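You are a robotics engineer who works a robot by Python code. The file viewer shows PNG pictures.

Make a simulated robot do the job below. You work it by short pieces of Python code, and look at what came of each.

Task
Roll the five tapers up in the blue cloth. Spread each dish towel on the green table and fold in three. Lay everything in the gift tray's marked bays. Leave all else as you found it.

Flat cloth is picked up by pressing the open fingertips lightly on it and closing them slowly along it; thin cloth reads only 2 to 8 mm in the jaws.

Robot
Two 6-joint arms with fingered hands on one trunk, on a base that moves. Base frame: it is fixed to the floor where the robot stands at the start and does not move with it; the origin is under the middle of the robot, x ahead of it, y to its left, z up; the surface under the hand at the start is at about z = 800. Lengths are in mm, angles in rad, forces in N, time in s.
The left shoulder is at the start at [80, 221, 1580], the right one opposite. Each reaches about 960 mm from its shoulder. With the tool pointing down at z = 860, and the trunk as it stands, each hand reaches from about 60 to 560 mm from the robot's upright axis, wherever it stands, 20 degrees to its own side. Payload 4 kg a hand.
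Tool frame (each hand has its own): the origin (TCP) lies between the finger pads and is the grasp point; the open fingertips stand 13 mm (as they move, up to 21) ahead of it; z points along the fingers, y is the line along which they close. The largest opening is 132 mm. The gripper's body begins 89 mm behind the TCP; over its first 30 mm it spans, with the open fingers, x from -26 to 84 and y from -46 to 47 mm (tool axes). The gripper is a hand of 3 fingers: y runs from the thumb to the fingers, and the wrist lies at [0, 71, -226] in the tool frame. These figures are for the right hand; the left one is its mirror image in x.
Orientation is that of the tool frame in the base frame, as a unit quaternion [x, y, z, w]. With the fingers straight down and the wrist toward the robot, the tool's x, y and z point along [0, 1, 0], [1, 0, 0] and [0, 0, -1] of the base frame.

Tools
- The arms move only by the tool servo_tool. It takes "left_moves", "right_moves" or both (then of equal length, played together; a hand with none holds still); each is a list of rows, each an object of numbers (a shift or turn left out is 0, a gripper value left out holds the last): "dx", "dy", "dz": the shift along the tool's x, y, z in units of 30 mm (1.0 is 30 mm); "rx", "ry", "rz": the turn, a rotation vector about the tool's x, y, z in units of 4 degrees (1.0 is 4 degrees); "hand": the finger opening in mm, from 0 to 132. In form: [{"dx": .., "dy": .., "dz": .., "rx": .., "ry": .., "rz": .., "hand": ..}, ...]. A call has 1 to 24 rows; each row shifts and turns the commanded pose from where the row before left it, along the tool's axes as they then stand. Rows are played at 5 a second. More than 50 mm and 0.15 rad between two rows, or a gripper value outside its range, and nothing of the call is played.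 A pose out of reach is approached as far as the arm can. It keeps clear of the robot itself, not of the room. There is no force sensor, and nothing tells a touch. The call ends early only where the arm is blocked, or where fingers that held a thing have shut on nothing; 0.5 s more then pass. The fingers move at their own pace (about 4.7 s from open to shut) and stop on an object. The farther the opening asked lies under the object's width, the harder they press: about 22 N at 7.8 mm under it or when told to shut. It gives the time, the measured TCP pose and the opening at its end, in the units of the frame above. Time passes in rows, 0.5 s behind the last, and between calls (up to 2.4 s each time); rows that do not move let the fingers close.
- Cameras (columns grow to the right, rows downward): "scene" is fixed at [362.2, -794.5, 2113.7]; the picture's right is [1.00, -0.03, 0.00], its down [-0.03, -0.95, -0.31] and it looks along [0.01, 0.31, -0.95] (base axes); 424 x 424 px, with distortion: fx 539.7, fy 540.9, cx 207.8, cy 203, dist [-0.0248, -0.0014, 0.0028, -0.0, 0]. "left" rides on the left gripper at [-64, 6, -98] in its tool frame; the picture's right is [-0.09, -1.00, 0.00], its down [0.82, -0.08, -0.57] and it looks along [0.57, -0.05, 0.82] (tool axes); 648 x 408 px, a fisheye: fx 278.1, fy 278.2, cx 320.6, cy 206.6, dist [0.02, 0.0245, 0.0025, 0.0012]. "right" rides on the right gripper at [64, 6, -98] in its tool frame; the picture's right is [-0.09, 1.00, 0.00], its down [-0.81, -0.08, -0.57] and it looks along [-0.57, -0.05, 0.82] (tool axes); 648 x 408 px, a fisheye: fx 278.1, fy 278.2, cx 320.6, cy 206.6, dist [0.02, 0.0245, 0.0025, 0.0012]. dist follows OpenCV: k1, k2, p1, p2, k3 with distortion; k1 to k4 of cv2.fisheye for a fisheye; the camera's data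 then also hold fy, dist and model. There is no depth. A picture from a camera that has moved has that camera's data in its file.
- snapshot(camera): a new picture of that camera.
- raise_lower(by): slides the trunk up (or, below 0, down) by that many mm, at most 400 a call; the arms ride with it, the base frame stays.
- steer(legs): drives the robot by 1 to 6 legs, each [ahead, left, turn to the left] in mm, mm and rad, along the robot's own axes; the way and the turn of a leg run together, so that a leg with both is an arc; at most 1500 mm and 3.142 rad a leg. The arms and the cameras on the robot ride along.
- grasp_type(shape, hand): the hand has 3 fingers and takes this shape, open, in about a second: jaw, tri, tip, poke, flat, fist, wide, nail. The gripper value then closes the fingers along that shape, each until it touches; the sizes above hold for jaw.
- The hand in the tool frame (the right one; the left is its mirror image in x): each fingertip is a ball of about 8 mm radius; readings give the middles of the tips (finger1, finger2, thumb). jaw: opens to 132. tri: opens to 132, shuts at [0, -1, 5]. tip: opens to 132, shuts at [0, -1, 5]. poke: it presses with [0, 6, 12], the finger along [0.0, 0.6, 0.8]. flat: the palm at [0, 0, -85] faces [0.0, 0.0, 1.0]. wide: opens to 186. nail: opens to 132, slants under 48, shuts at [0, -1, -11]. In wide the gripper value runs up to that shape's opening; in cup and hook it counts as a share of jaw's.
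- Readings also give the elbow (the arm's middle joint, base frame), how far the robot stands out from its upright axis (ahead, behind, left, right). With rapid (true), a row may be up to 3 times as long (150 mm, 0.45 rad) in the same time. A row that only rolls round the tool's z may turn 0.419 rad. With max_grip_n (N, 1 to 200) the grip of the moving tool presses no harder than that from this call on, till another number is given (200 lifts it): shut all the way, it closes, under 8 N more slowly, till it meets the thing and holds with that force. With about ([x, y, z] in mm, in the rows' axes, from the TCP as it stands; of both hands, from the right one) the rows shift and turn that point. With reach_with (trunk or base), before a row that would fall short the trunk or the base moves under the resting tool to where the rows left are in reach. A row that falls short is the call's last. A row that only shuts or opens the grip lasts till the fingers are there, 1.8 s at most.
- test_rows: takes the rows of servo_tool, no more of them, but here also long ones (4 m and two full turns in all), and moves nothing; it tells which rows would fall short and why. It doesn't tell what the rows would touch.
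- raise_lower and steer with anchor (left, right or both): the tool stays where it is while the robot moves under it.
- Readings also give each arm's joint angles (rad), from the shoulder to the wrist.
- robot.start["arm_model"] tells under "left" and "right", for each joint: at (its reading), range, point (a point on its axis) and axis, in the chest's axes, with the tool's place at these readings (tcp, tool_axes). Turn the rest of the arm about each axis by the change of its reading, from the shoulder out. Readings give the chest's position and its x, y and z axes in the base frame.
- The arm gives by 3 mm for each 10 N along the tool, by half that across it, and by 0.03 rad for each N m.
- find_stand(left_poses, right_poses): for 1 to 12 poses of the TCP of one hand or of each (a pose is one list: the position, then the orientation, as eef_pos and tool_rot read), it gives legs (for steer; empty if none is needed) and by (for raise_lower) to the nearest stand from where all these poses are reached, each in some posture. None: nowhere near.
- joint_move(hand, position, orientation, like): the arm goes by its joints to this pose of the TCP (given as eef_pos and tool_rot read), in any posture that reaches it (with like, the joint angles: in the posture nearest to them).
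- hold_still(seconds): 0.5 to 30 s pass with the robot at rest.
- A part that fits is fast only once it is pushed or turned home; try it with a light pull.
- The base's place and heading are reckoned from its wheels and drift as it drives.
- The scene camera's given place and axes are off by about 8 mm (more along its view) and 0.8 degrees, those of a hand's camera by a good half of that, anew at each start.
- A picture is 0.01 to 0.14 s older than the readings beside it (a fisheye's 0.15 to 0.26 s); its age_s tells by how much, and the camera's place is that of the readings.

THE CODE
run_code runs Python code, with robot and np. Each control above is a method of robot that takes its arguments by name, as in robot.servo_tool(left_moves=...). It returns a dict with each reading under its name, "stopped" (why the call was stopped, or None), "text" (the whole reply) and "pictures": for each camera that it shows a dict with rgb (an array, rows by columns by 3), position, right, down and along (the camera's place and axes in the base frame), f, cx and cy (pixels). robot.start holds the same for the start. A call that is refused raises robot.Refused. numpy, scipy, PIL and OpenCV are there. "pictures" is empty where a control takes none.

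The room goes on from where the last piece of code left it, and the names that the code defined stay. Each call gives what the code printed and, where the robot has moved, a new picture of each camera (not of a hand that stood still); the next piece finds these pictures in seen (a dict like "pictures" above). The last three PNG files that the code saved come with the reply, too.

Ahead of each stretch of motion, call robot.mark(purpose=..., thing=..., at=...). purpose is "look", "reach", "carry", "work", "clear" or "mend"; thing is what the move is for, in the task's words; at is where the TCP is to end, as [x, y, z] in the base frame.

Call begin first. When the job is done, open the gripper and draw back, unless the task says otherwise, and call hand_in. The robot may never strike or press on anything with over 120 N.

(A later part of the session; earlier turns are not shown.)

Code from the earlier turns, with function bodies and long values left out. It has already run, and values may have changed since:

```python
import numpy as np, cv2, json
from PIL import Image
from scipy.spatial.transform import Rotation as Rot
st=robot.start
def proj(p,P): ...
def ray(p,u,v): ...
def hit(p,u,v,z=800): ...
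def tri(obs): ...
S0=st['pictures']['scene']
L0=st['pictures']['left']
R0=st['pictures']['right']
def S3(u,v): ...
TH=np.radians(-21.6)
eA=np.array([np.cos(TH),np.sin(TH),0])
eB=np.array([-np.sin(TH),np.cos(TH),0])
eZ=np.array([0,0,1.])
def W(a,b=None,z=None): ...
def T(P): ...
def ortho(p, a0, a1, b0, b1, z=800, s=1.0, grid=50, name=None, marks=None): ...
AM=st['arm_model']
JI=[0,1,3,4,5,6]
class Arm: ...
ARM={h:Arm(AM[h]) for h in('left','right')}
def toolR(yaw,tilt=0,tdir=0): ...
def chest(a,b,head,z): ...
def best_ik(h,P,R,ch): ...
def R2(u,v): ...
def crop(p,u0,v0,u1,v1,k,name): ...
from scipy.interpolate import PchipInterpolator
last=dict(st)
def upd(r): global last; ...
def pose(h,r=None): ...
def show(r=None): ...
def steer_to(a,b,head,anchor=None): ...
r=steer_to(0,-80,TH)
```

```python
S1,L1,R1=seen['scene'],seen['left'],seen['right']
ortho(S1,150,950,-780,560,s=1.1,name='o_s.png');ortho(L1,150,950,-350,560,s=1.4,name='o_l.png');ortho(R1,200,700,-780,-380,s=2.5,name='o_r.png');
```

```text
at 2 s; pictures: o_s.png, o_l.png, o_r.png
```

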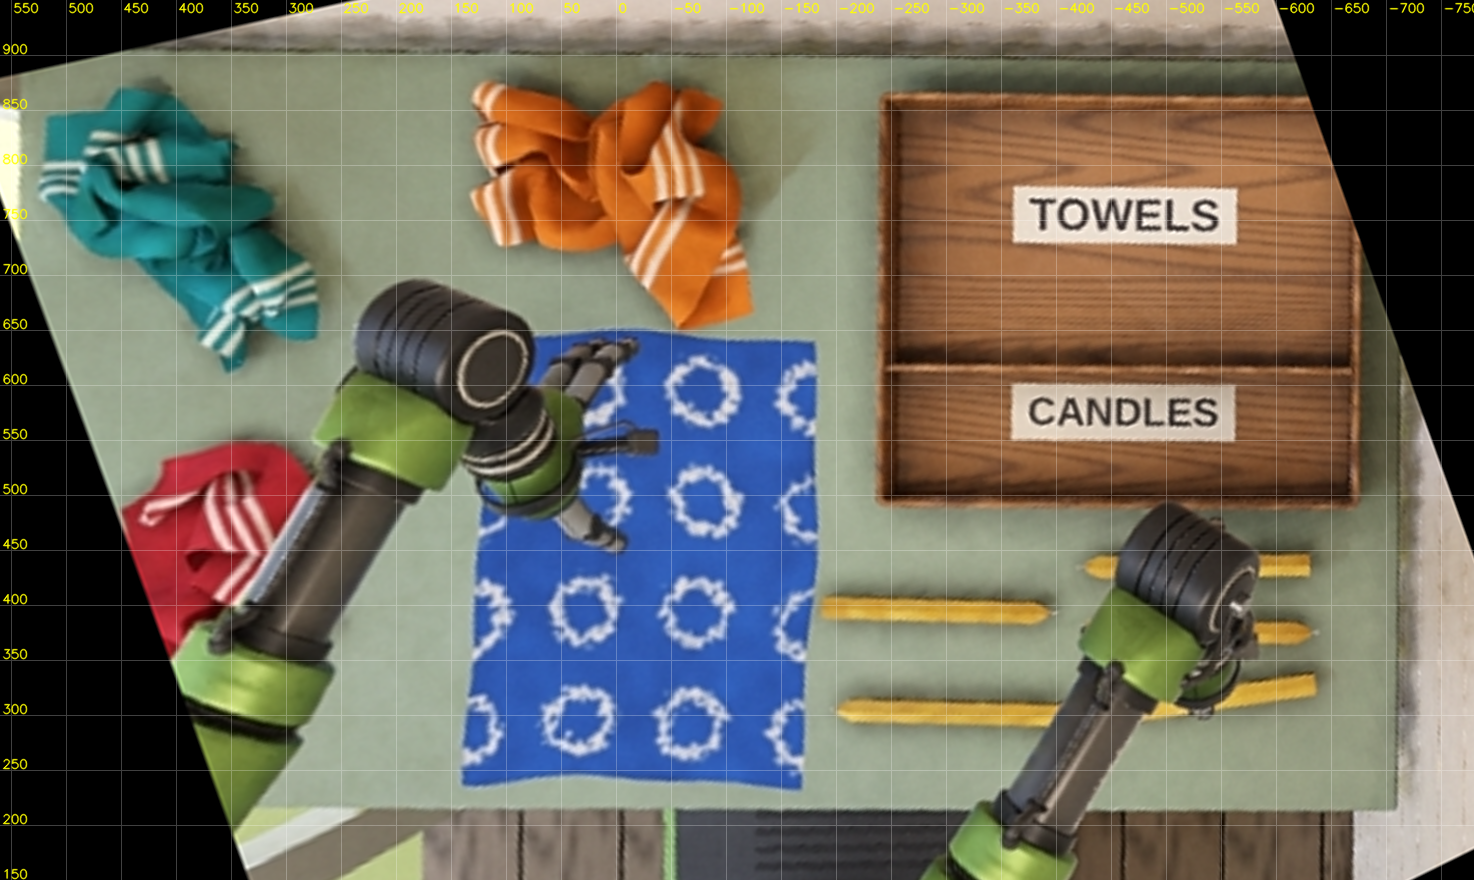

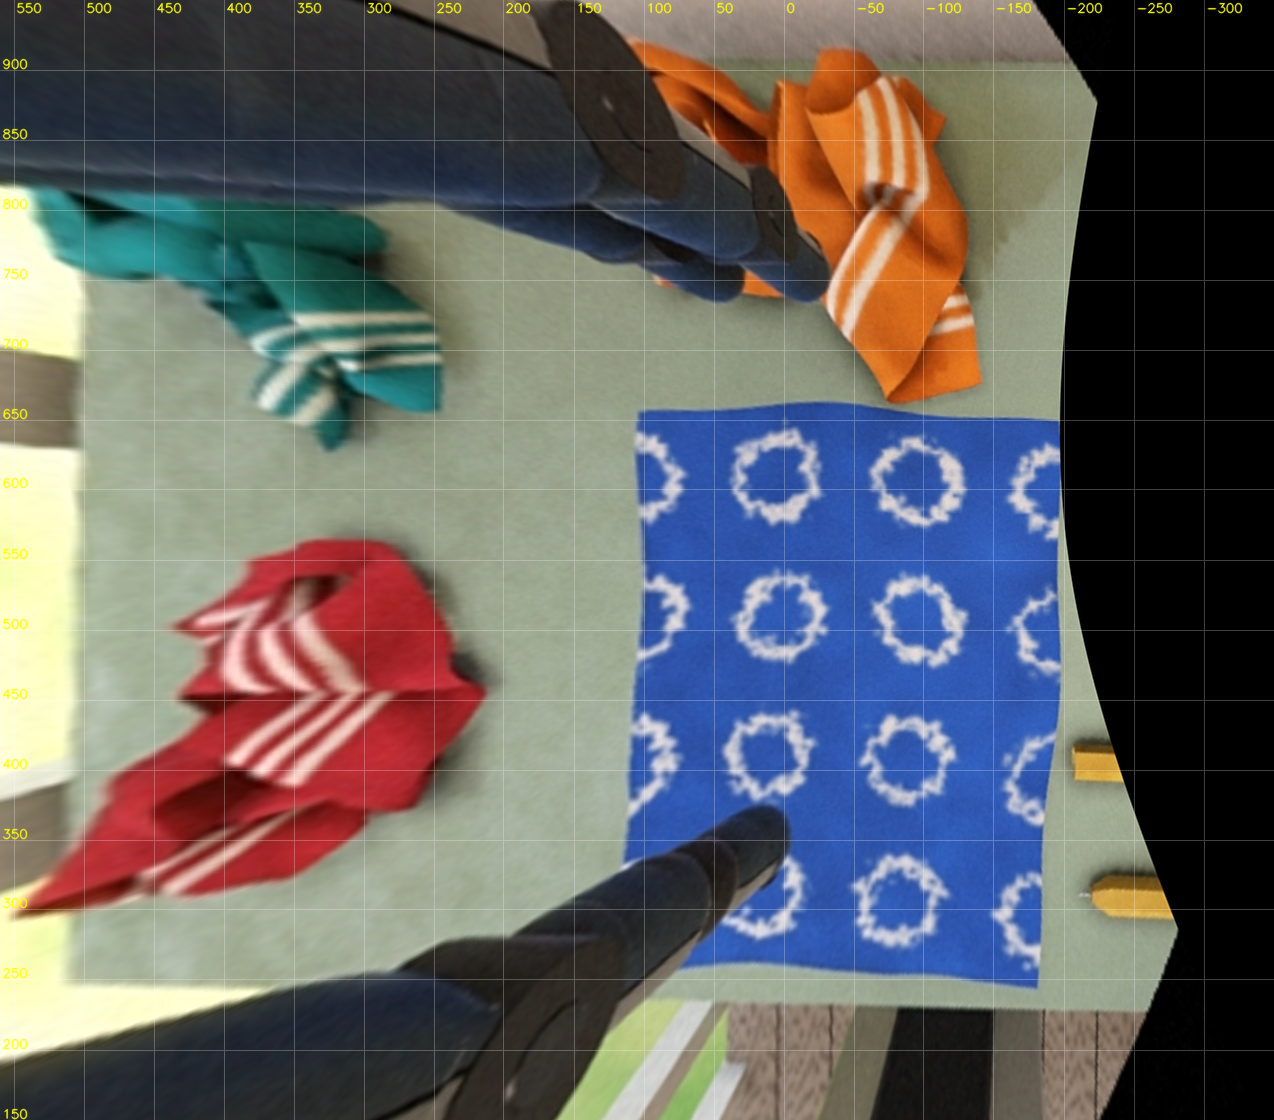

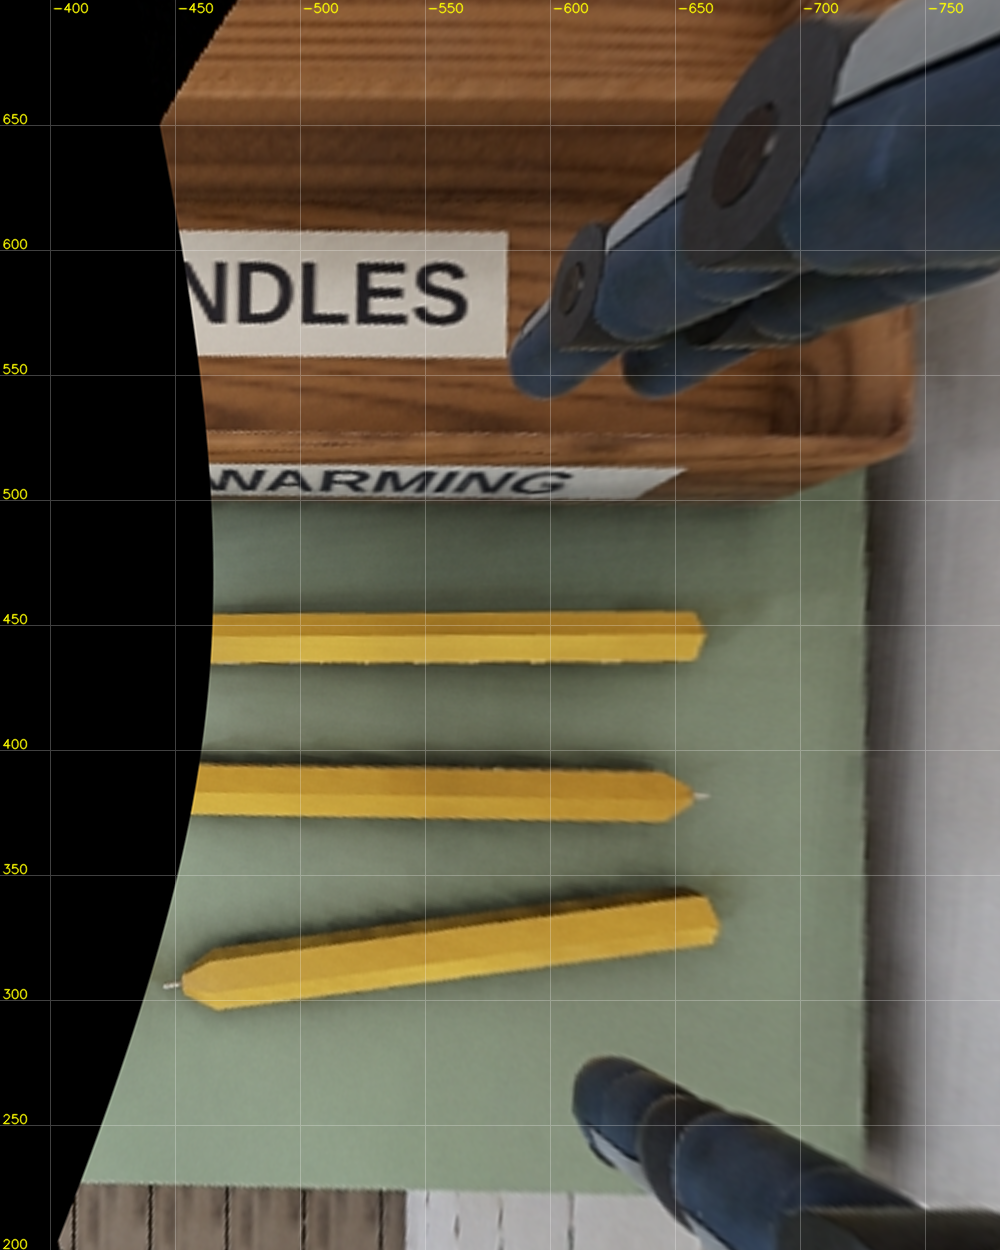

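```python
from scipy.optimize import least_squares
def o2p(p,x,y,a1,b1,s,z=800): return proj(p,W(a1-(y+.5)/s,b1-(x+.5)/s,z))
obs=[]
def add(cam,p,a1,b1,s,d):
    for k,(x,y) in d.items(): obs.append((cam,p,k,o2p(p,x,y,a1,b1,s)))
add('S',S1,950,560,1.1,dict(cNL=(463,787),cNR=(802,789),cFR=(815,342),C1=(1012,385),C2=(1235,386),C3=(1235,441),C4=(1011,440),T2=(1238,188),T3=(1237,244),T4=(1013,242),tNR=(1397,810),r1=(585,611),r2=(697,612),r3=(579,720),r4=(690,724),r5=(703,392),r6=(706,502),o1=(681,329),o2=(753,313),w1=(1057,613),w2=(1320,633)))
add('S',S0,1000,650,1,dict(cFL=(524,356),red=(415,559),r7=(626,402),r8=(630,503)))
add('L1',L1,950,560,1.4,dict(cFL=(638,411),cNR=(1038,989),r1=(769,755),r2=(908,760),r4=(899,901),r5=(917,481),r6=(919,620),r7=(776,476),r8=(781,616),o1=(890,403),o2=(981,382),red=(487,691),tNL=(68,983)))
add('L0',L0,1000,650,1.3,dict(cNL=(691,975),r1=(833,771),r3=(826,898),red=(573,708),tNL=(173,982)))
add('R0',R0,1000,100,1.3,dict(C1=(634,507),C2=(904,510),C3=(904,577),C4=(633,573),T2=(906,275),T3=(906,341),T4=(637,339),cFR=(401,460),o2=(331,427),tNR=(1082,1018),w1=(695,784)))
add('R1',R1,700,-380,2.5,dict(C2=(508,232),C3=(507,357),w2=(710,796)))
def corr(p,x):
    q=dict(p);M=np.stack([p['right'],p['down'],p['along']],1)
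    U,_,Vt=np.linalg.svd(M);M=U@Vt
    q['position']=np.array(p['position'])+M@x[:3];M2=M@Rot.from_rotvec(x[3:6]).as_matrix()
    q['right'],q['down'],q['along']=M2.T;return q
names=sorted({o[2] for o in obs});P0={}
for c,p,k,uv in obs:P0[k]=hit(p,*uv)
def zprior(k): return (1.5,.7) if k[0] in'cr' and k!='red' else (0,.2) if k[0]=='t' else (7,4) if k[0] in'CT' else (9,1.5) if k[0]=='w' else (4,4)
def res(x):
    zt=800+x[21];pts={k:x[22+3*i:25+3*i] for i,k in enumerate(names)};r=[]
    for c,p,k,uv in obs:
        X=pts[k]
        if c in('L0','R0'): X=Rot.from_euler('z',x[20]).apply(X)+[x[18],x[19],0]
        q=corr(p,x[0:6] if c=='S' else x[6:12] if c[0]=='L' else x[12:18])
        r+=list((proj(q,X)-uv)/(.4 if c=='S' else .8))
    for k in names: m,s=zprior(k);r.append((pts[k][2]-zt-m)/s)
    r+=list(x[0:3]/[6,6,10])+list(x[3:6]/.01)+list(x[6:9]/3)+list(x[9:12]/.006)+list(x[12:15]/3)+list(x[15:18]/.006)+[x[18]/2,x[19]/2,x[20]/.004,x[21]/10]
    return np.array(r)
x0=np.r_[np.zeros(22),np.concatenate([P0[k] for k in names])]
sol=least_squares(res,x0,loss='soft_l1',x_scale='jac');x=sol.x
print(x[:22].round(4),np.sqrt(np.mean(sol.fun**2)));cov=np.linalg.inv(sol.jac.T@sol.jac);print('sd z',np.sqrt(cov[21,21]))
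for i,k in enumerate(names):print(k,T(x[22+3*i:25+3*i]).round(1))
CC={'scene':x[0:6].copy(),'left':x[6:12].copy(),'right':x[12:18].copy()}
def cam(n,pics=None): return corr((pics or seen)[n],CC[n])
```

```text
[ 4.8221e+00 -7.2150e-01  1.7891e+00 -1.5400e-02  4.0000e-04  4.5000e-03
  9.3880e-01 -4.9302e+00 -1.4840e+00 -4.7000e-03 -1.0000e-03 -3.3000e-03
  8.1080e-01 -1.3210e+00 -2.3271e+00  6.4000e-03  5.2000e-03  5.5000e-03
 -8.4610e-01 -1.5863e+00 -4.0000e-03 -3.9792e+00] 0.39102330626105514
sd z 3.538311422251655
C1 [ 611.2 -378.1  802.7]
C2 [ 608.8 -579.8  803. ]
C3 [ 558.8 -579.3  802.9]
C4 [ 561.2 -377.2  802.6]
T2 [ 788.  -583.3  802.6]
T3 [ 737.2 -582.2  803. ]
T4 [ 739.6 -379.9  803.2]
cFL [656.3 103.3 797.5]
cFR [ 650.2 -199.8  797.5]
cNL [250.4 117.1 797.6]
cNR [ 245.3 -186.3  797.7]
o1 [662.1 -79.4 798.6]
o2 [ 676.7 -144.3  797.5]
r1 [408.3   8.1 797.3]
r2 [406.4 -92.7 797.5]
r3 [310.2  13.3 797.5]
r4 [305.5 -86.3 797.5]
r5 [605.9 -98.6 797.5]
r6 [ 506.3 -100.6  797.5]
r7 [609.9   3.  797.5]
r8 [509.4  -0.8 797.5]
red [455.8 208.9 799.8]
tNL [238.8 520.8 796. ]
tNR [ 221.4 -725.3  796. ]
w1 [ 404.9 -419.1  806.6]
w2 [ 385.  -655.9  805.4]
at 2 s; pictures: none, as the robot has not moved
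```

```python
ZT=797.
ortho(cam('scene'),220,560,-720,-150,z=807,s=2.2,name='o_s.png');ortho(cam('right'),250,520,-720,-400,z=807,s=3,name='o_r.png')
ca,cb,_=T(last['chest position'])
def mintilt(h,a,b,z,yaw,zc,q=None,tl=(0,5,10,15,20,25,30)):
    for t in tl:
        c,C=chest(ca,cb,TH,zc)
        qq,e=ARM[h].ik(C.T@(W(a,b,z)-c),C.T@toolR(yaw,t,0),q if q is not None else [0,.5,1,0,-1.7,0])
        if e<1 and qq[2]>.25 and ARM[h].margin(qq)>.03:return t
for zc in(1580,1550,1520,1490,1460,1430):
    print(zc,[mintilt('right',a,b,z,0,zc) for a,b,z in((318,-555,818),(385,-553,818),(445,-553,818),(405,-310,818),(310,-320,818),(518,-49,818),(445,-49,818),(500,-49,860),(430,-300,870),(310,-320,870))])
```

```text
1580 [0, 0, 10, 0, 0, 20, 5, 5, 5, 10]
1550 [0, 0, 0, 0, 5, 15, 0, 0, 15, 10]
1520 [0, 0, 0, 10, 10, 5, 0, 0, 20, 15]
1490 [5, 5, 0, 15, 15, 0, 0, 10, 25, 20]
1460 [10, 10, 10, 20, 20, 0, 10, 20, 30, 25]
1430 [15, 20, 20, 25, 20, 15, 20, 25, None, 30]
at 2 s; pictures: o_s.png, o_r.png
```

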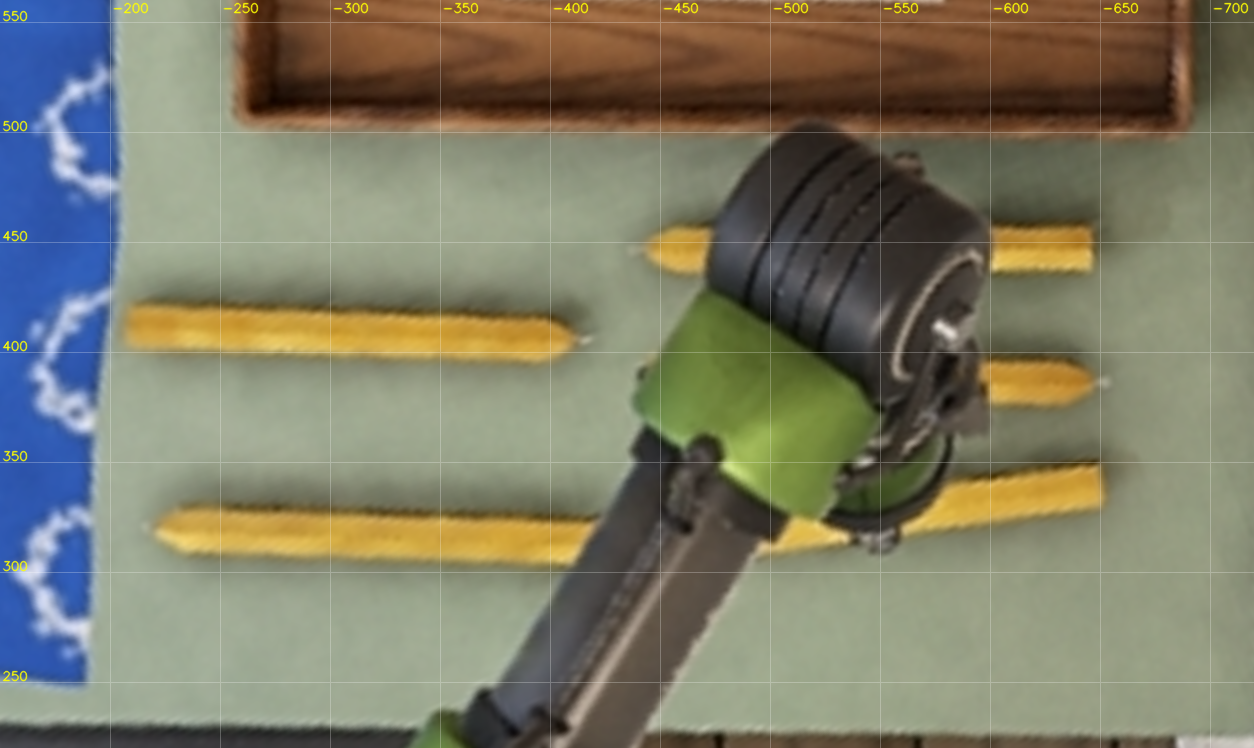

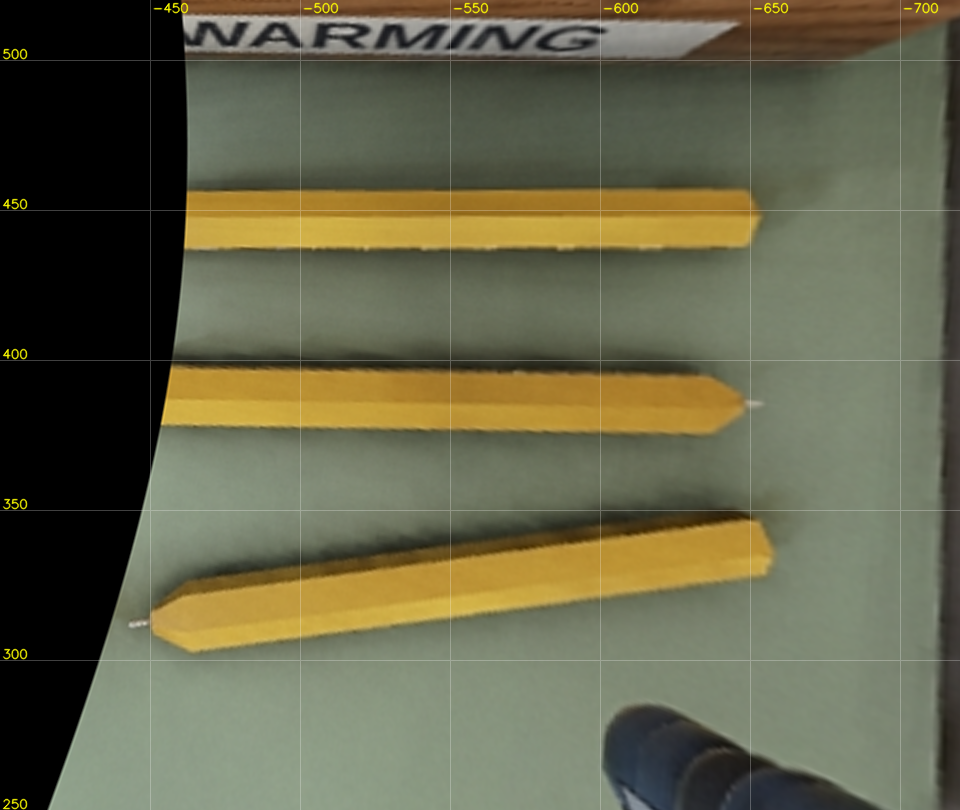

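```python
from scipy.interpolate import CubicHermiteSpline
def Rs(s): return toolR(s[3],np.hypot(s[4],s[5]),np.degrees(np.arctan2(s[5],s[4])))
YAW={'left':0.,'right':0.};HAND={'left':132.,'right':132.};CMD={}
def state(h):
    P,R=pose(h);z=T(R[:,2]);t=np.degrees(np.arccos(np.clip(-z[2],-1,1)));n=np.hypot(z[0],z[1]);ta,tb=(t*z[0]/n,t*z[1]/n) if n>1e-6 else (0,0)
    R0_=Rs([0,0,0,0,ta,tb]);d=R0_.T@R;yaw=-np.degrees(np.arctan2(d[1,0],d[0,0]))
    yaw+=360*np.round((YAW[h]-yaw)/360)
    return np.r_[T(P),yaw,ta,tb,HAND[h]]
KEY=dict(a=0,b=1,z=2,yaw=3,ta=4,tb=5,h=6)
def plan(s0,wps,linear=False):
    """wps: dicts with n rows and any of a,b,z,yaw,ta,tb,h"""
    ks=[0];ss=[np.array(s0,float)];hh=[]
    for w in wps:
        s=ss[-1].copy()
        for k,v in w.items():
            if k in KEY:s[KEY[k]]=v
        if w.get('ramp'): hh+=list(np.linspace(ss[-1][6],s[6],w['n']+1)[1:])
        else: hh+=[s[6]]*w['n']
        ks.append(ks[-1]+w['n']);ss.append(s)
    ks=np.array(ks,float);ss=np.array(ss);t=np.arange(1,ks[-1]+1)
    if linear: out=np.stack([np.interp(t,ks,ss[:,i]) for i in range(7)],1)
    else:
        d=PchipInterpolator(ks,ss).derivative()(ks);d[0]=.5*(ss[1]-ss[0])/ks[1];d[-1]=.3*(ss[-1]-ss[-2])/(ks[-1]-ks[-2])
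        out=CubicHermiteSpline(ks,ss,d)(t)
    out[:,6]=hh;return out
def torows(s0,S):
    P,R=W(s0[:3]),Rs(s0);rows=[]
    for s in S:
        P2,R2_=W(s[:3]),Rs(s);d=R.T@(P2-P)/30;rv=Rot.from_matrix(R.T@R2_).as_rotvec()/np.radians(4)
        rows.append(dict(dx=float(d[0]),dy=float(d[1]),dz=float(d[2]),rx=float(rv[0]),ry=float(rv[1]),rz=float(rv[2]),hand=float(np.clip(s[6],0,186))));P,R=P2,R2_
    return rows
def chestnow():
    return np.array(last['chest position']),Rot.from_matrix(np.array(last['chest axes']).T).as_matrix()
def simq(h,S,ch=None,q=None):
    c,C=ch or chestnow();q=np.array(last[h+'_joint angles'])[JI] if q is None else q;Q=[];E=[]
    for s in S:
        q,e=ARM[h].ik(C.T@(W(s[:3])-c),C.T@Rs(s),q);Q.append(q);E.append(e)
    return np.array(Q),np.array(E)
def go(L=None,R=None,dry=False,keep=False,linear=False,force=False,**kw):
    S={};s0={}
    for h,w in(('left',L),('right',R)):
        if w is None:continue
        s0[h]=CMD[h].copy() if keep and h in CMD else state(h);S[h]=plan(s0[h],w,linear)
    n=max(len(v) for v in S.values());rows={};ok=True
    for h in S:
        S[h]=np.vstack([S[h]]+[S[h][-1:]]*(n-len(S[h])));rows[h]=torows(s0[h],S[h])
        ml=max(30*np.linalg.norm([r['dx'],r['dy'],r['dz']]) for r in rows[h]);mr=max(np.radians(4)*np.linalg.norm([r['rx'],r['ry'],r['rz']]) for r in rows[h])
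        Q,E=simq(h,S[h]);k=3 if kw.get('rapid') else 1
        bad=ml>49.5*k or mr>.149*k or E.max()>2
        if dry or bad: print(h,'n',n,'step %.0f rot %.3f'%(ml,mr),'ikerr',E.max().round(1),'at',np.where(E>2)[0].tolist(),'qmin',Q.min(0).round(2),'qmax',Q.max(0).round(2),'dq',np.abs(np.diff(Q,axis=0)).max().round(2) if n>1 else 0)
        if ml>49.5*k or mr>.149*k or (E.max()>2 and not force): ok=False
    if dry:
        if n<=24: print(robot.test_rows(**{h+'_moves':rows[h] for h in rows})['text'][:700])
        return S
    if not ok: raise Exception('plan not played')
    for i in range(0,n,24):
        r=upd(robot.servo_tool(**{h+'_moves':rows[h][i:i+24] for h in rows},**kw))
        for h in S: j=min(n,i+24)-1;CMD[h]=S[h][j].copy();YAW[h]=CMD[h][3];HAND[h]=CMD[h][6]
        if r['stopped']: print('STOPPED',r['stopped']);break
    return r
def lift(by,**kw):
    r=upd(robot.raise_lower(by=by,**kw));CMD.clear();return r
def mark(p,thing,a,b,z): robot.mark(purpose=p,thing=thing,at=W(a,b,z).round(1).tolist())
Lw=[dict(n=20,a=420,b=175,z=990,yaw=-130,ta=0,tb=0)]
Rw=[dict(n=14,a=386.5,b=-544,z=895,yaw=-1,ta=3,tb=0,h=46)]
go(Lw,Rw,dry=True);
```

```text
left n 20 step 20 rot 0.148 ikerr 82.4 at [1, 2, 3, 4, 5, 6, 7, 8, 9, 10] qmin [-0.42 -0.23  0.57 -0.71 -2.01 -2.14] qmax [-0.09  0.76  1.94  0.25 -1.31  0.38] dq 0.19
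right n 20 step 4 rot 0.006 ikerr 0.0 at [] qmin [ 0.57  0.2   1.11 -0.39 -2.   -0.63] qmax [ 0.61  0.3   1.2  -0.36 -1.94 -0.62] dq 0.01
left hand would fall short: row 2, 3, 4, 5, 6, 7, 8, 9, 10, 11, 12, 13, 14, 15, 16, 17, 18, 20 (row 2: joint 5 at its end (1 is at the shoulder); short by 7.0 mm and 0.035 rad; another posture of the arm reaches the last pose; with reach_with the robot looks for a place from which the rows are in reach)
left fingertips at the last pose, as now bent (base frame): [[381.0, -16.0, 987.0], [393.0, -38.0, 987.0], [518.0, 44.0, 988.0]]
right fingertips at the last pose, as now bent (base frame): [[230.0, -666.0, 895.0], [221.0, -688.0, 894.0], [88.0, -620.0, 887.0]]
at 2 s; pictures: scene
```

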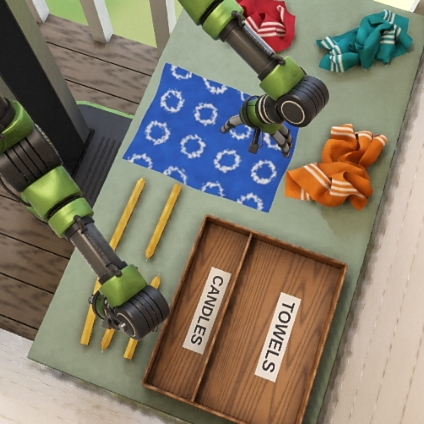

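```python
Lw=[dict(n=10,a=510,b=30,z=975,yaw=-60,ta=22,tb=0),dict(n=12,a=420,b=175,z=990,yaw=-130,ta=8,tb=0)]
go(Lw,Rw,dry=True);
```

```text
left n 22 step 18 rot 0.131 ikerr 28.6 at [1, 2, 3, 4, 5, 6] qmin [-0.45 -0.31  0.63 -0.78 -2.01 -2.03] qmax [-0.1   0.72  1.98  0.24 -1.17  0.39] dq 0.15
right n 22 step 4 rot 0.006 ikerr 0.0 at [] qmin [ 0.57  0.2   1.11 -0.39 -2.   -0.63] qmax [ 0.61  0.3   1.2  -0.36 -1.94 -0.62] dq 0.01
left hand would fall short: row 2, 3, 4, 5, 6, 7, 8, 9, 10, 11, 12, 13, 14, 15, 16, 17, 18, 19, 20, 21 (row 2: joint 5 at its end (1 is at the shoulder); short by 8.0 mm and 0.07 rad; another posture of the arm reaches the last pose; with reach_with the robot looks for a place from which the rows are in reach)
left fingertips at the last pose, as now bent (base frame): [[382.0, -17.0, 979.0], [394.0, -38.0, 981.0], [518.0, 44.0, 995.0]]
right fingertips at the last pose, as now bent (base frame): [[230.0, -666.0, 895.0], [221.0, -688.0, 894.0], [88.0, -620.0, 887.0]]
at 2 s; pictures: scene
```

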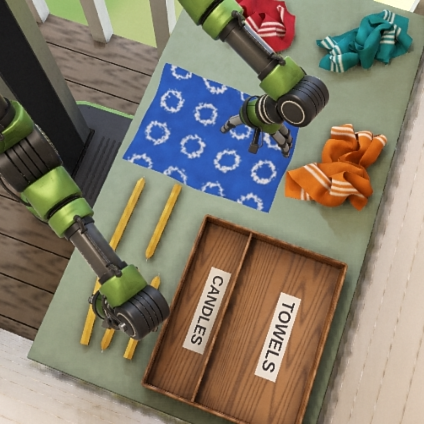

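```python
Lw=[dict(n=6,a=590,b=-40,z=945,yaw=-32,ta=5,tb=0,h=46),dict(n=8,a=550,b=80,z=945,yaw=-85,ta=10),dict(n=8,a=430,b=170,z=985,yaw=-130,ta=3,tb=0)]
go(Lw,Rw,dry=True);
```

```text
left n 22 step 25 rot 0.122 ikerr 2.9 at [3, 4] qmin [-0.42 -0.23  0.06 -0.74 -1.9  -2.08] qmax [-0.11  0.96  1.92  0.24 -1.26  0.36] dq 0.26
right n 22 step 4 rot 0.006 ikerr 0.0 at [] qmin [ 0.57  0.2   1.11 -0.39 -2.   -0.63] qmax [ 0.61  0.3   1.2  -0.36 -1.94 -0.62] dq 0.01
every row is in reach
left fingertips at the last pose, as now bent (base frame): [[389.0, -25.0, 979.0], [400.0, -46.0, 980.0], [526.0, 36.0, 986.0]]
right fingertips at the last pose, as now bent (base frame): [[230.0, -666.0, 895.0], [221.0, -688.0, 894.0], [88.0, -620.0, 887.0]]
at 2 s; pictures: scene
```

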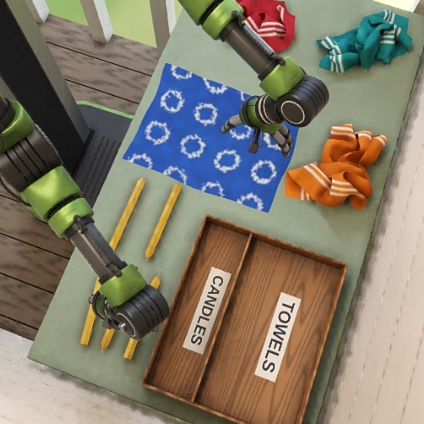

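```python
Lw[0].update(a=580,z=953)
mark('reach','taper',386.5,-544,840)
go(Lw,Rw,force=True);show()
r=lift(-55);show();print(r['right_fingertips'],r['left_fingertips'])
```

```text
left T [427.2 169.  986.6] yaw -129.7 z [ 0.05  0.   -1.  ] w 45.5 q [-0.105, -0.244, 1.936, -0.6, -1.258, -2.087]
right T [ 385.1 -545.2  895.5] yaw -0.9 z [ 0.05  0.   -1.  ] w 45.5 q [0.607, 0.185, 1.223, -0.365, -1.943, -0.63]
t 7.3 base [-27.4, -71.3, -0.377] chest [-25.4, -73.3, 1580.0] stopped None
left T [427.2 169.6 932.5] yaw -129.7 z [ 0.05  0.   -1.  ] w 45.5 q [-0.103, -0.246, 1.939, -0.6, -1.26, -2.089]
right T [ 384.6 -544.8  841.5] yaw -0.8 z [ 0.05  0.   -1.  ] w 45.5 q [0.607, 0.182, 1.232, -0.365, -1.946, -0.634]
t 8.4 base [-27.4, -71.4, -0.377] chest [-25.2, -73.3, 1524.7] stopped None
[[11.9, 30.8, 6.4], [-12.4, 31.6, 5.9], [0.8, -31.9, 3.8]] [[-11.8, 30.1, 4.8], [11.8, 30.3, 5.0], [-0.6, -31.7, 4.1]]
at 8 s; pictures: scene, right, left
```

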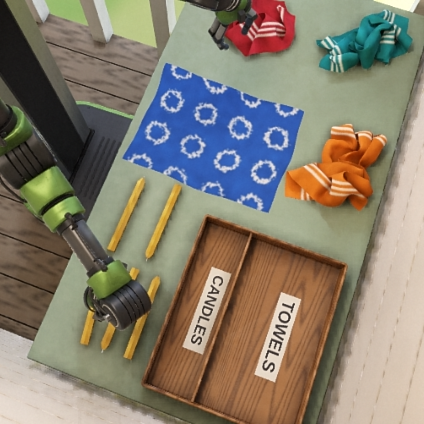

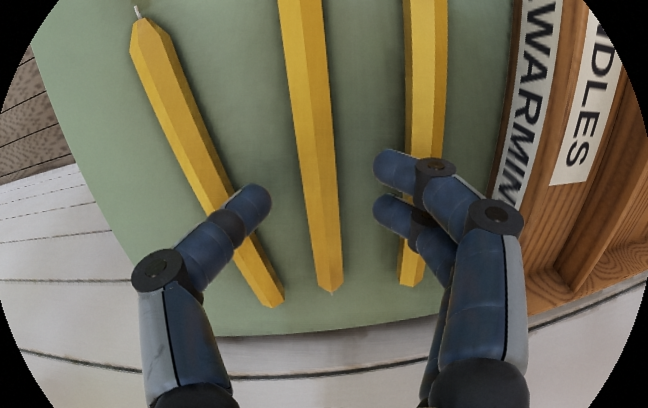

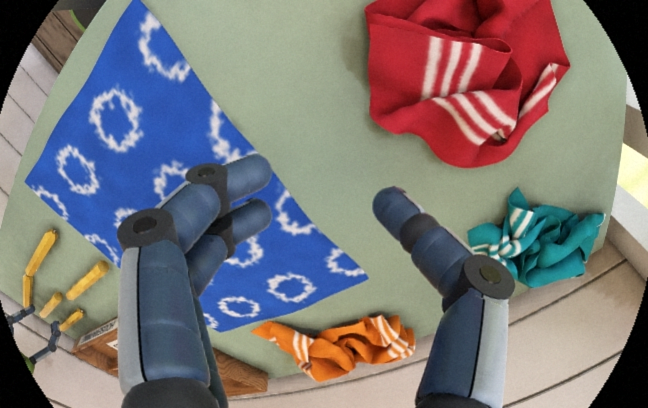

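```python
Rb=cam('right');Ra=corr(R1,CC['right']);RAW2=seen['right']
P,Rm=pose('right')
def intool(p,u,v,x,P,Rm):
    o=Rm.T@(np.array(p['position'])-P);d=Rm.T@ray(p,u,v);return (o+d*(x-o[0])/d[0]).round(1)
for n,uv,x in(('tip1',(390,166),12),('dist',(436,168),21),('knuckle',(496,215),23),('thumb tip',(254,201),0),('thumb dist',(222,230),0),('thumb kn',(157,268),11)):print(n,intool(Rb,*uv,x,P,Rm))
a=ortho(Ra,250,520,-740,-420,z=797,s=2.4);b=ortho(Rb,250,520,-740,-420,z=797,s=2.4)
Image.fromarray(np.hstack([a,b])).save('o_r.png')
crop(Ra,130,0,400,290,4,'c1.png');crop(Rb,120,0,440,350,3,'c2.png')
```

```text
tip1 [12.  32.1  6.7]
dist [ 21.   44.2 -14.5]
knuckle [ 23.   50.3 -46.3]
thumb tip [  0.  -29.9   6.6]
thumb dist [  0.  -40.  -13.5]
thumb kn [ 11.  -50.8 -45.4]
at 8 s; pictures: o_r.png, c1.png, c2.png
```

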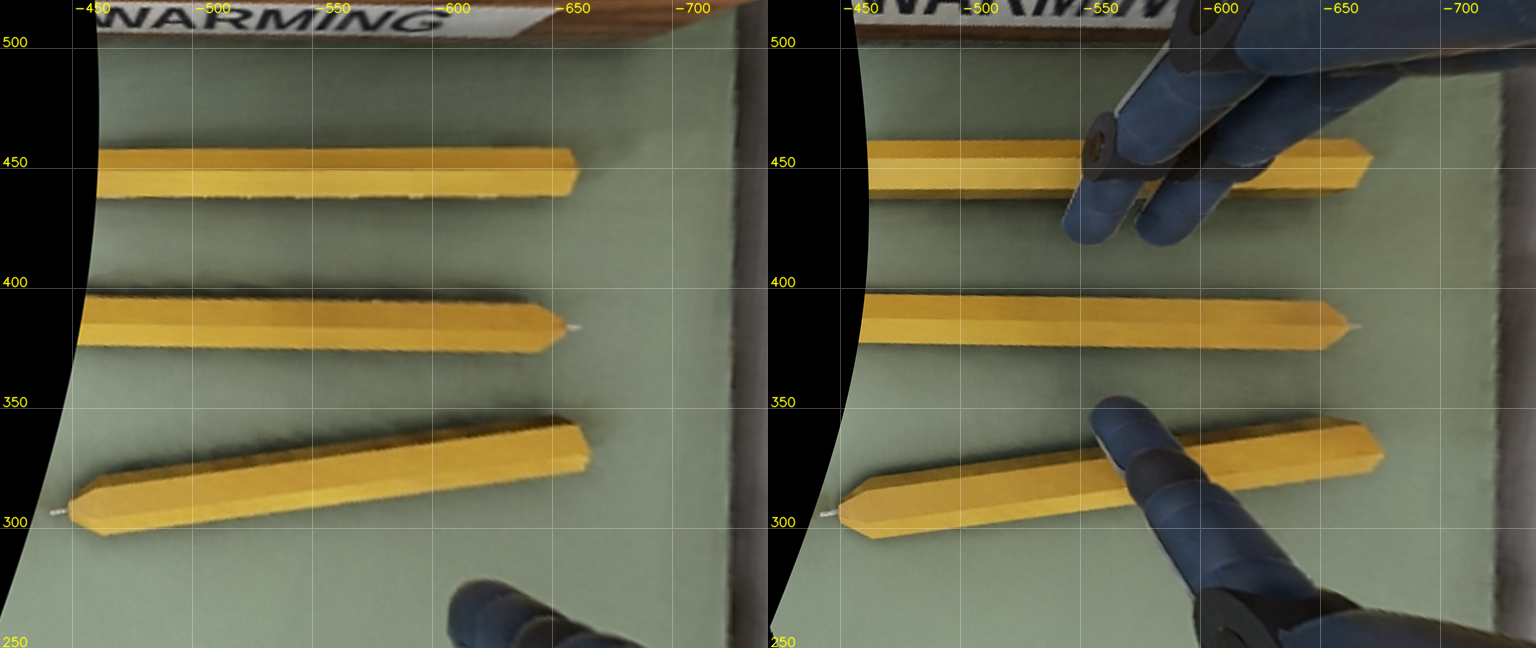

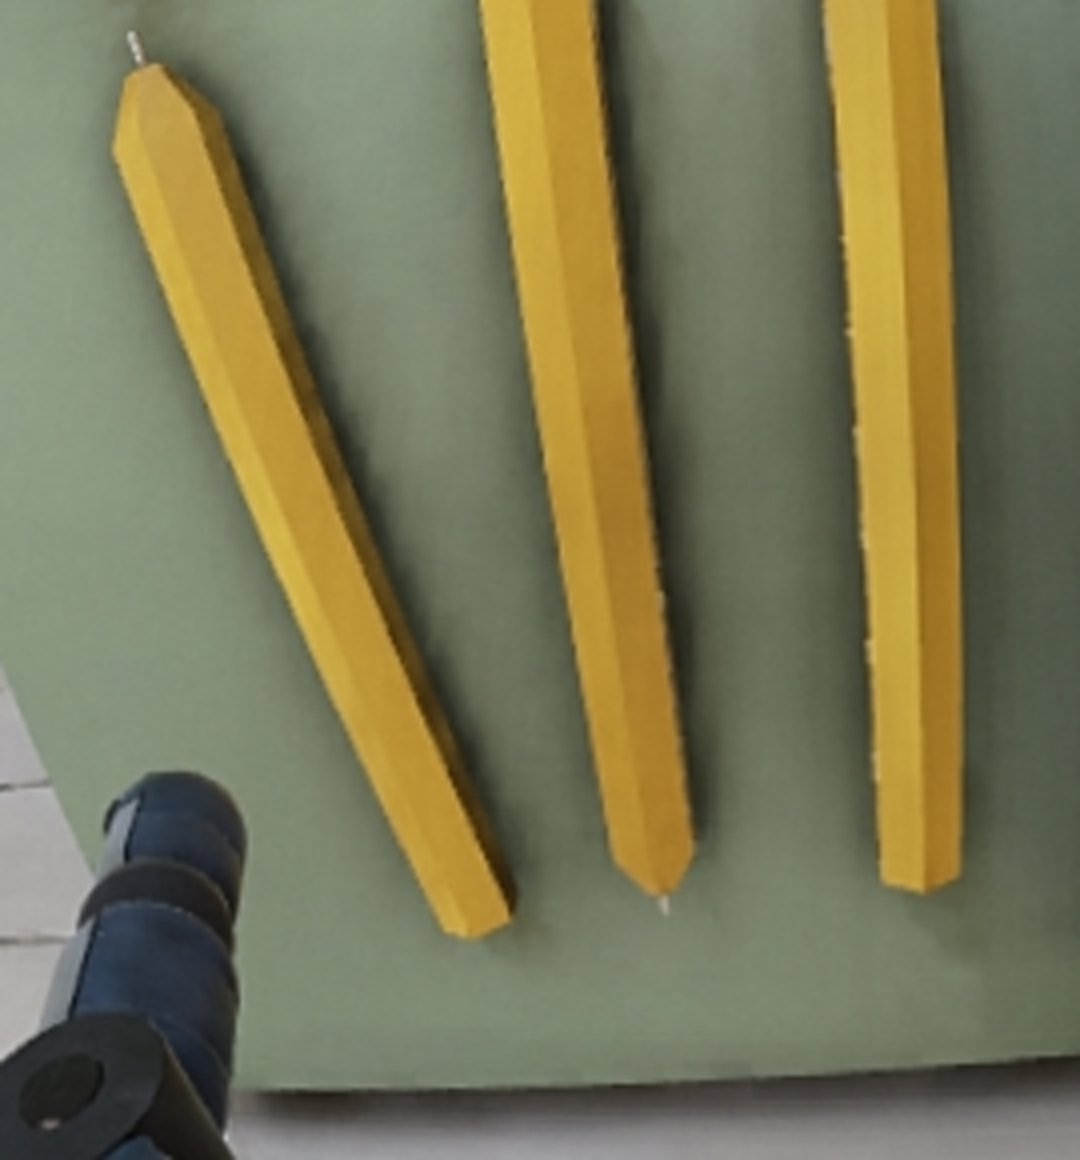

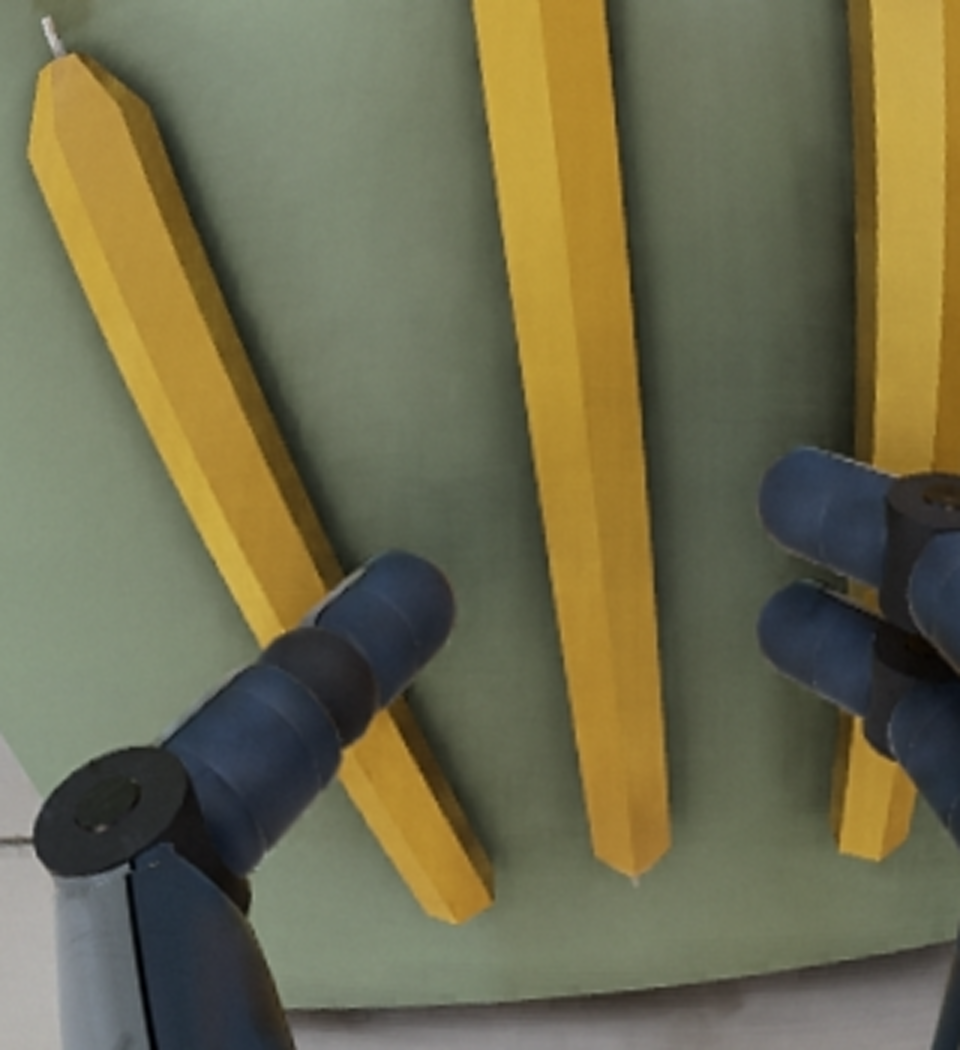

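```python
mark('reach','taper',386.5,-545,809.5)
r=go(R=[dict(n=4,a=386.5,b=-545,z=809.5,yaw=-1,ta=2,tb=0,h=36),dict(n=1,h=36),dict(n=1,h=0)],max_grip_n=12);show();print(r['right_fingertips'])
```

```text
left T [426.  170.4 931.8] yaw -129.7 z [ 0.05 -0.   -1.  ] w 45.5 q [-0.103, -0.244, 1.934, -0.6, -1.258, -2.087]
right T [ 384.7 -545.4  814.3] yaw -1.2 z [ 0.02 -0.   -1.  ] w 19.5 q [0.599, 0.243, 1.054, -0.365, -1.873, -0.578]
t 11.1 base [-27.4, -71.4, -0.377] chest [-26.9, -70.9, 1525.0] stopped None
[[12.4, 9.9, 5.1], [-11.5, 9.5, 5.5], [0.3, -24.0, 2.9]]
at 11 s; pictures: scene, right
```

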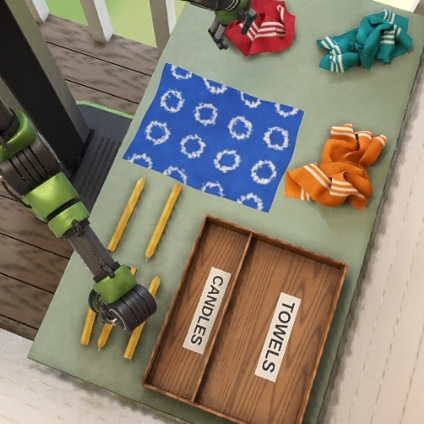

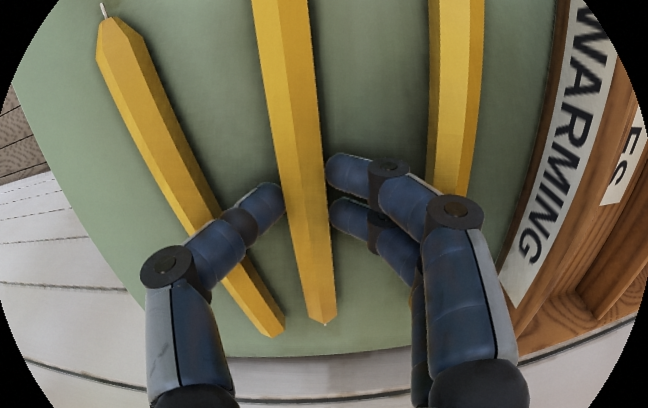

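```python
ZT=801.
mark('carry','taper',526,-49,817.5)
Rw=[dict(n=3,a=390,b=-535,z=862,ta=10),dict(n=6,a=435,b=-290,z=875,ta=19,yaw=0),dict(n=6,a=518,b=-62,z=850,ta=9),dict(n=4,a=526,b=-49,z=817.5,ta=5)]
r=go(R=Rw);show();print(r['right_fingertips'])
```

```text
right n 19 step 52 rot 0.061 ikerr 16.0 at [17, 18] qmin [-0.46 -0.1   0.03 -0.35 -1.95 -0.64] qmax [ 0.62  0.89  1.66  0.26 -1.39  0.45] dq 0.43
Traceback (most recent call last):
  File "code16", line 5, in <module>
    r=go(R=Rw);show();print(r['right_fingertips'])
  File "code10", line 56, in go
    if not ok: raise Exception('plan not played')
               ^^^^^^^^^^^^^^^^^^^^^^^^^^^^^^^^^^
Exception: plan not played
at 11 s; pictures: none, as the robot has not moved
```

```python
Rw=[dict(n=3,a=390,b=-535,z=862,ta=10),dict(n=7,a=435,b=-290,z=875,ta=19,yaw=0),dict(n=7,a=515,b=-62,z=850,ta=11),dict(n=4,a=522,b=-49,z=819.5,ta=9)]
go(R=Rw,dry=True)
mark('carry','taper',522,-49,819.5)
r=go(R=Rw);show();print(r['right_fingertips'])
```

```text
right n 21 step 45 rot 0.062 ikerr 0.0 at [] qmin [-0.47 -0.09  0.44 -0.35 -1.95 -0.64] qmax [ 0.62  0.64  1.66  0.24 -1.57  0.46] dq 0.15
every row is in reach
right fingertips at the last pose, as now bent (base frame): [[483.0, -231.0, 813.0], [474.0, -253.0, 813.0], [447.0, -230.0, 809.0]]
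left T [426.3 170.4 931.6] yaw -129.7 z [ 0.05 -0.   -1.  ] w 45.5 q [-0.105, -0.248, 1.937, -0.6, -1.258, -2.087]
right T [523.9 -47.3 817.7] yaw 0.2 z [ 0.17  0.   -0.99] w 18.7 q [-0.483, 0.597, 0.524, 0.236, -1.592, 0.431]
t 15.8 base [-27.4, -71.4, -0.377] chest [-24.9, -71.7, 1525.0] stopped None
[[11.8, 12.4, 4.7], [-12.3, 11.1, 5.1], [0.7, -21.7, 2.6]]
at 16 s; pictures: scene, right
```

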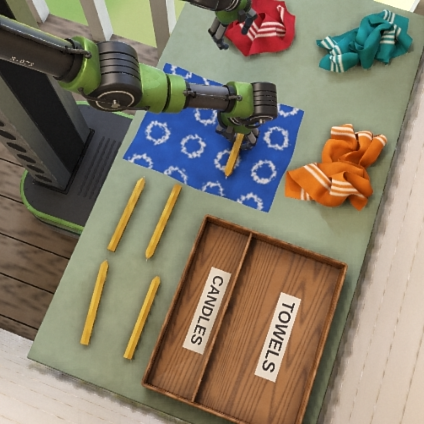

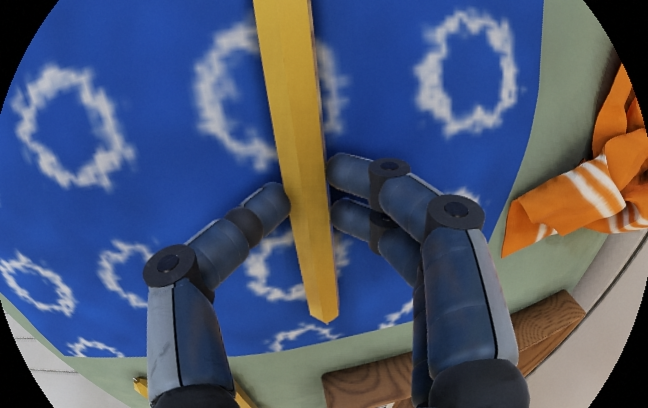

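```python
import re
def cmdoff(h):
    t=robot.test_rows(**{h+'_moves':[dict(dx=0.)]})
    m=re.search(h+r' fingertips at the last pose[^\[]*(\[\[.*\]\])',t['text']);tips=np.array(json.loads(m.group(1)))
    P,R=pose(h);cur=np.array(last[h+'_fingertips'])@R.T+P
    return T((tips-cur).mean(0))
_state=state
def state(h):
    s=_state(h);s[:3]+=cmdoff(h);return s
print(cmdoff('right'),cmdoff('left'))
mark('clear','taper',518,-52,850)
r=go(R=[dict(n=1,z=818.5,h=33),dict(n=3,a=520,b=-50,z=848,ta=11)])
print(r['right_gripper_width'])
mark('reach','taper',447.5,-546,816)
r=go(R=[dict(n=6,a=440,b=-290,z=868,ta=18,h=36),dict(n=7,a=443,b=-535,z=858,ta=9),dict(n=4,a=446.5,b=-546,z=816.5,ta=3,yaw=0)]);show();print(r['right_fingertips'],cmdoff('right'))
```

```text
[-1.07796599 -1.63500645 -2.06477677] [ 1.37604964 -1.23989813  0.02111626]
34.3
right n 17 step 50 rot 0.032 ikerr 0.1 at [] qmin [-0.45 -0.06  0.81 -0.32 -1.94 -0.58] qmax [ 0.55  0.41  1.61  0.21 -1.79  0.45] dq 0.19
Traceback (most recent call last):
  File "code18", line 16, in <module>
    r=go(R=[dict(n=6,a=440,b=-290,z=868,ta=18,h=36),dict(n=7,a=443,b=-535,z=858,ta=9),dict(n=4,a=446.5,b=-546,z=816.5,ta=3,yaw=0)]);show();print(r['right_fingertips'],cmdoff('right'))
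  File "code10", line 56, in go
    if not ok: raise Exception('plan not played')
               ^^^^^^^^^^^^^^^^^^^^^^^^^^^^^^^^^^
Exception: plan not played
at 18 s; pictures: scene, right
```

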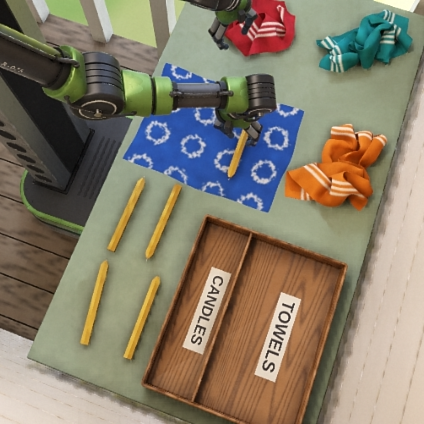

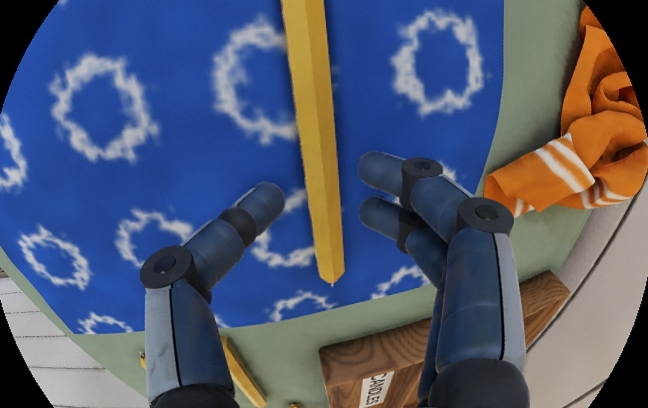

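```python
show()
def res2(x):
    r=res(x);r[-1]=(x[21]-0.8)/.5;return r
sol=least_squares(res2,x,loss='soft_l1',x_scale='jac');x=sol.x;print(x[:22].round(4),np.sqrt(np.mean(sol.fun**2)))
CC={'scene':x[0:6].copy(),'left':x[6:12].copy(),'right':x[12:18].copy()}
for i,k in enumerate(names):
    if k[0] in 'ctwo':print(k,T(x[22+3*i:25+3*i]).round(1))
ortho(cam('scene'),220,700,-720,150,z=811,s=1.6,name='o_s.png');ortho(cam('right'),420,680,-220,100,z=813,s=3,name='o_r.png')
mark('reach','taper',446.5,-546,816.5)
r=go(R=[dict(n=7,a=440,b=-290,z=868,ta=18,h=36),dict(n=7,a=443,b=-535,z=858,ta=9),dict(n=4,a=446.5,b=-546,z=816.5,ta=3,yaw=0)]);show();print(r['right_fingertips'],cmdoff('right'))
```

```text
left T [426.8 170.6 931.4] yaw -129.7 z [ 0.05 -0.   -1.  ] w 45.5 q [-0.105, -0.248, 1.937, -0.6, -1.258, -2.087]
right T [521.4 -49.2 848.5] yaw 0.2 z [ 0.19 -0.   -0.98] w 34.3 q [-0.487, 0.475, 0.838, 0.23, -1.761, 0.48]
t 17.9 base [-27.4, -71.3, -0.377] chest [-24.2, -71.7, 1525.0] stopped None
Traceback (most recent call last):
  File "code19", line 5, in <module>
    sol=least_squares(res2,x,loss='soft_l1',x_scale='jac');x=sol.x;print(x[:22].round(4),np.sqrt(np.mean(sol.fun**2)))
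  File "code19", line 4, in res2
    r=res(x);r[-1]=(x[21]-0.8)/.5;return r
  File "code8", line 22, in res
    zt=800+x[21];pts={k:x[22+3*i:25+3*i] for i,k in enumerate(names)};r=[]
           ~^^^^
IndexError: index 21 is out of bounds for axis 0 with size 1
at 18 s; pictures: none, as the robot has not moved
```

```python
sol=least_squares(res2,sol.x,loss='soft_l1',x_scale='jac');XB=sol.x;print(XB[:22].round(4),np.sqrt(np.mean(sol.fun**2)))
CC={'scene':XB[0:6].copy(),'left':XB[6:12].copy(),'right':XB[12:18].copy()}
for i,k in enumerate(names):
    if k[0] in 'ctwo':print(k,T(XB[22+3*i:25+3*i]).round(1))
ortho(cam('scene'),220,700,-720,150,z=811,s=1.6,name='o_s.png');ortho(cam('right'),420,680,-220,100,z=813,s=3,name='o_r.png')
mark('reach','taper',446.5,-546,816.5)
r=go(R=[dict(n=7,a=440,b=-290,z=868,ta=18,h=36),dict(n=7,a=443,b=-535,z=858,ta=9),dict(n=4,a=446.5,b=-546,z=816.5,ta=3,yaw=0)]);show();print(r['right_fingertips'],cmdoff('right'))
```

```text
[ 5.2365e+00 -9.7300e-01  3.7064e+00 -1.4100e-02  1.0000e-04  4.7000e-03
  1.3685e+00 -2.7501e+00 -3.9358e+00 -5.2000e-03 -5.0000e-04 -2.8000e-03
  7.4090e-01 -7.8770e-01 -6.1945e+00  5.8000e-03  5.5000e-03  5.3000e-03
 -6.8230e-01 -9.0470e-01 -3.6000e-03  7.3450e-01] 0.40939440432299956
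cFL [655.3 102.5 802.2]
cFR [ 649.1 -199.3  802.2]
cNL [251.1 116.5 802.3]
cNR [ 246.1 -185.7  802.4]
o1 [661.1 -79.4 803.2]
o2 [ 675.7 -144.   802. ]
tNL [239.5 518.8 800.7]
tNR [ 222.4 -722.3  800.7]
w1 [ 405.1 -417.6  811.1]
w2 [ 385.3 -653.3  810.1]
left T [426.3 169.7 931.8] yaw -129.7 z [ 0.05  0.   -1.  ] w 45.5 q [-0.105, -0.246, 1.937, -0.6, -1.258, -2.087]
right T [ 444.8 -547.1  815.8] yaw -0.4 z [ 0.05 -0.   -1.  ] w 36.9 q [0.539, 0.394, 0.843, -0.318, -1.801, -0.513]
t 22.0 base [-27.4, -71.3, -0.377] chest [-25.7, -72.6, 1525.1] stopped None
[[11.8, 26.4, 4.9], [-11.8, 26.3, 5.0], [-0.5, -26.8, 4.6]] [-0.6030187   1.42636228 -0.76629749]
at 22 s; pictures: scene, right, o_s.png, o_r.png
```

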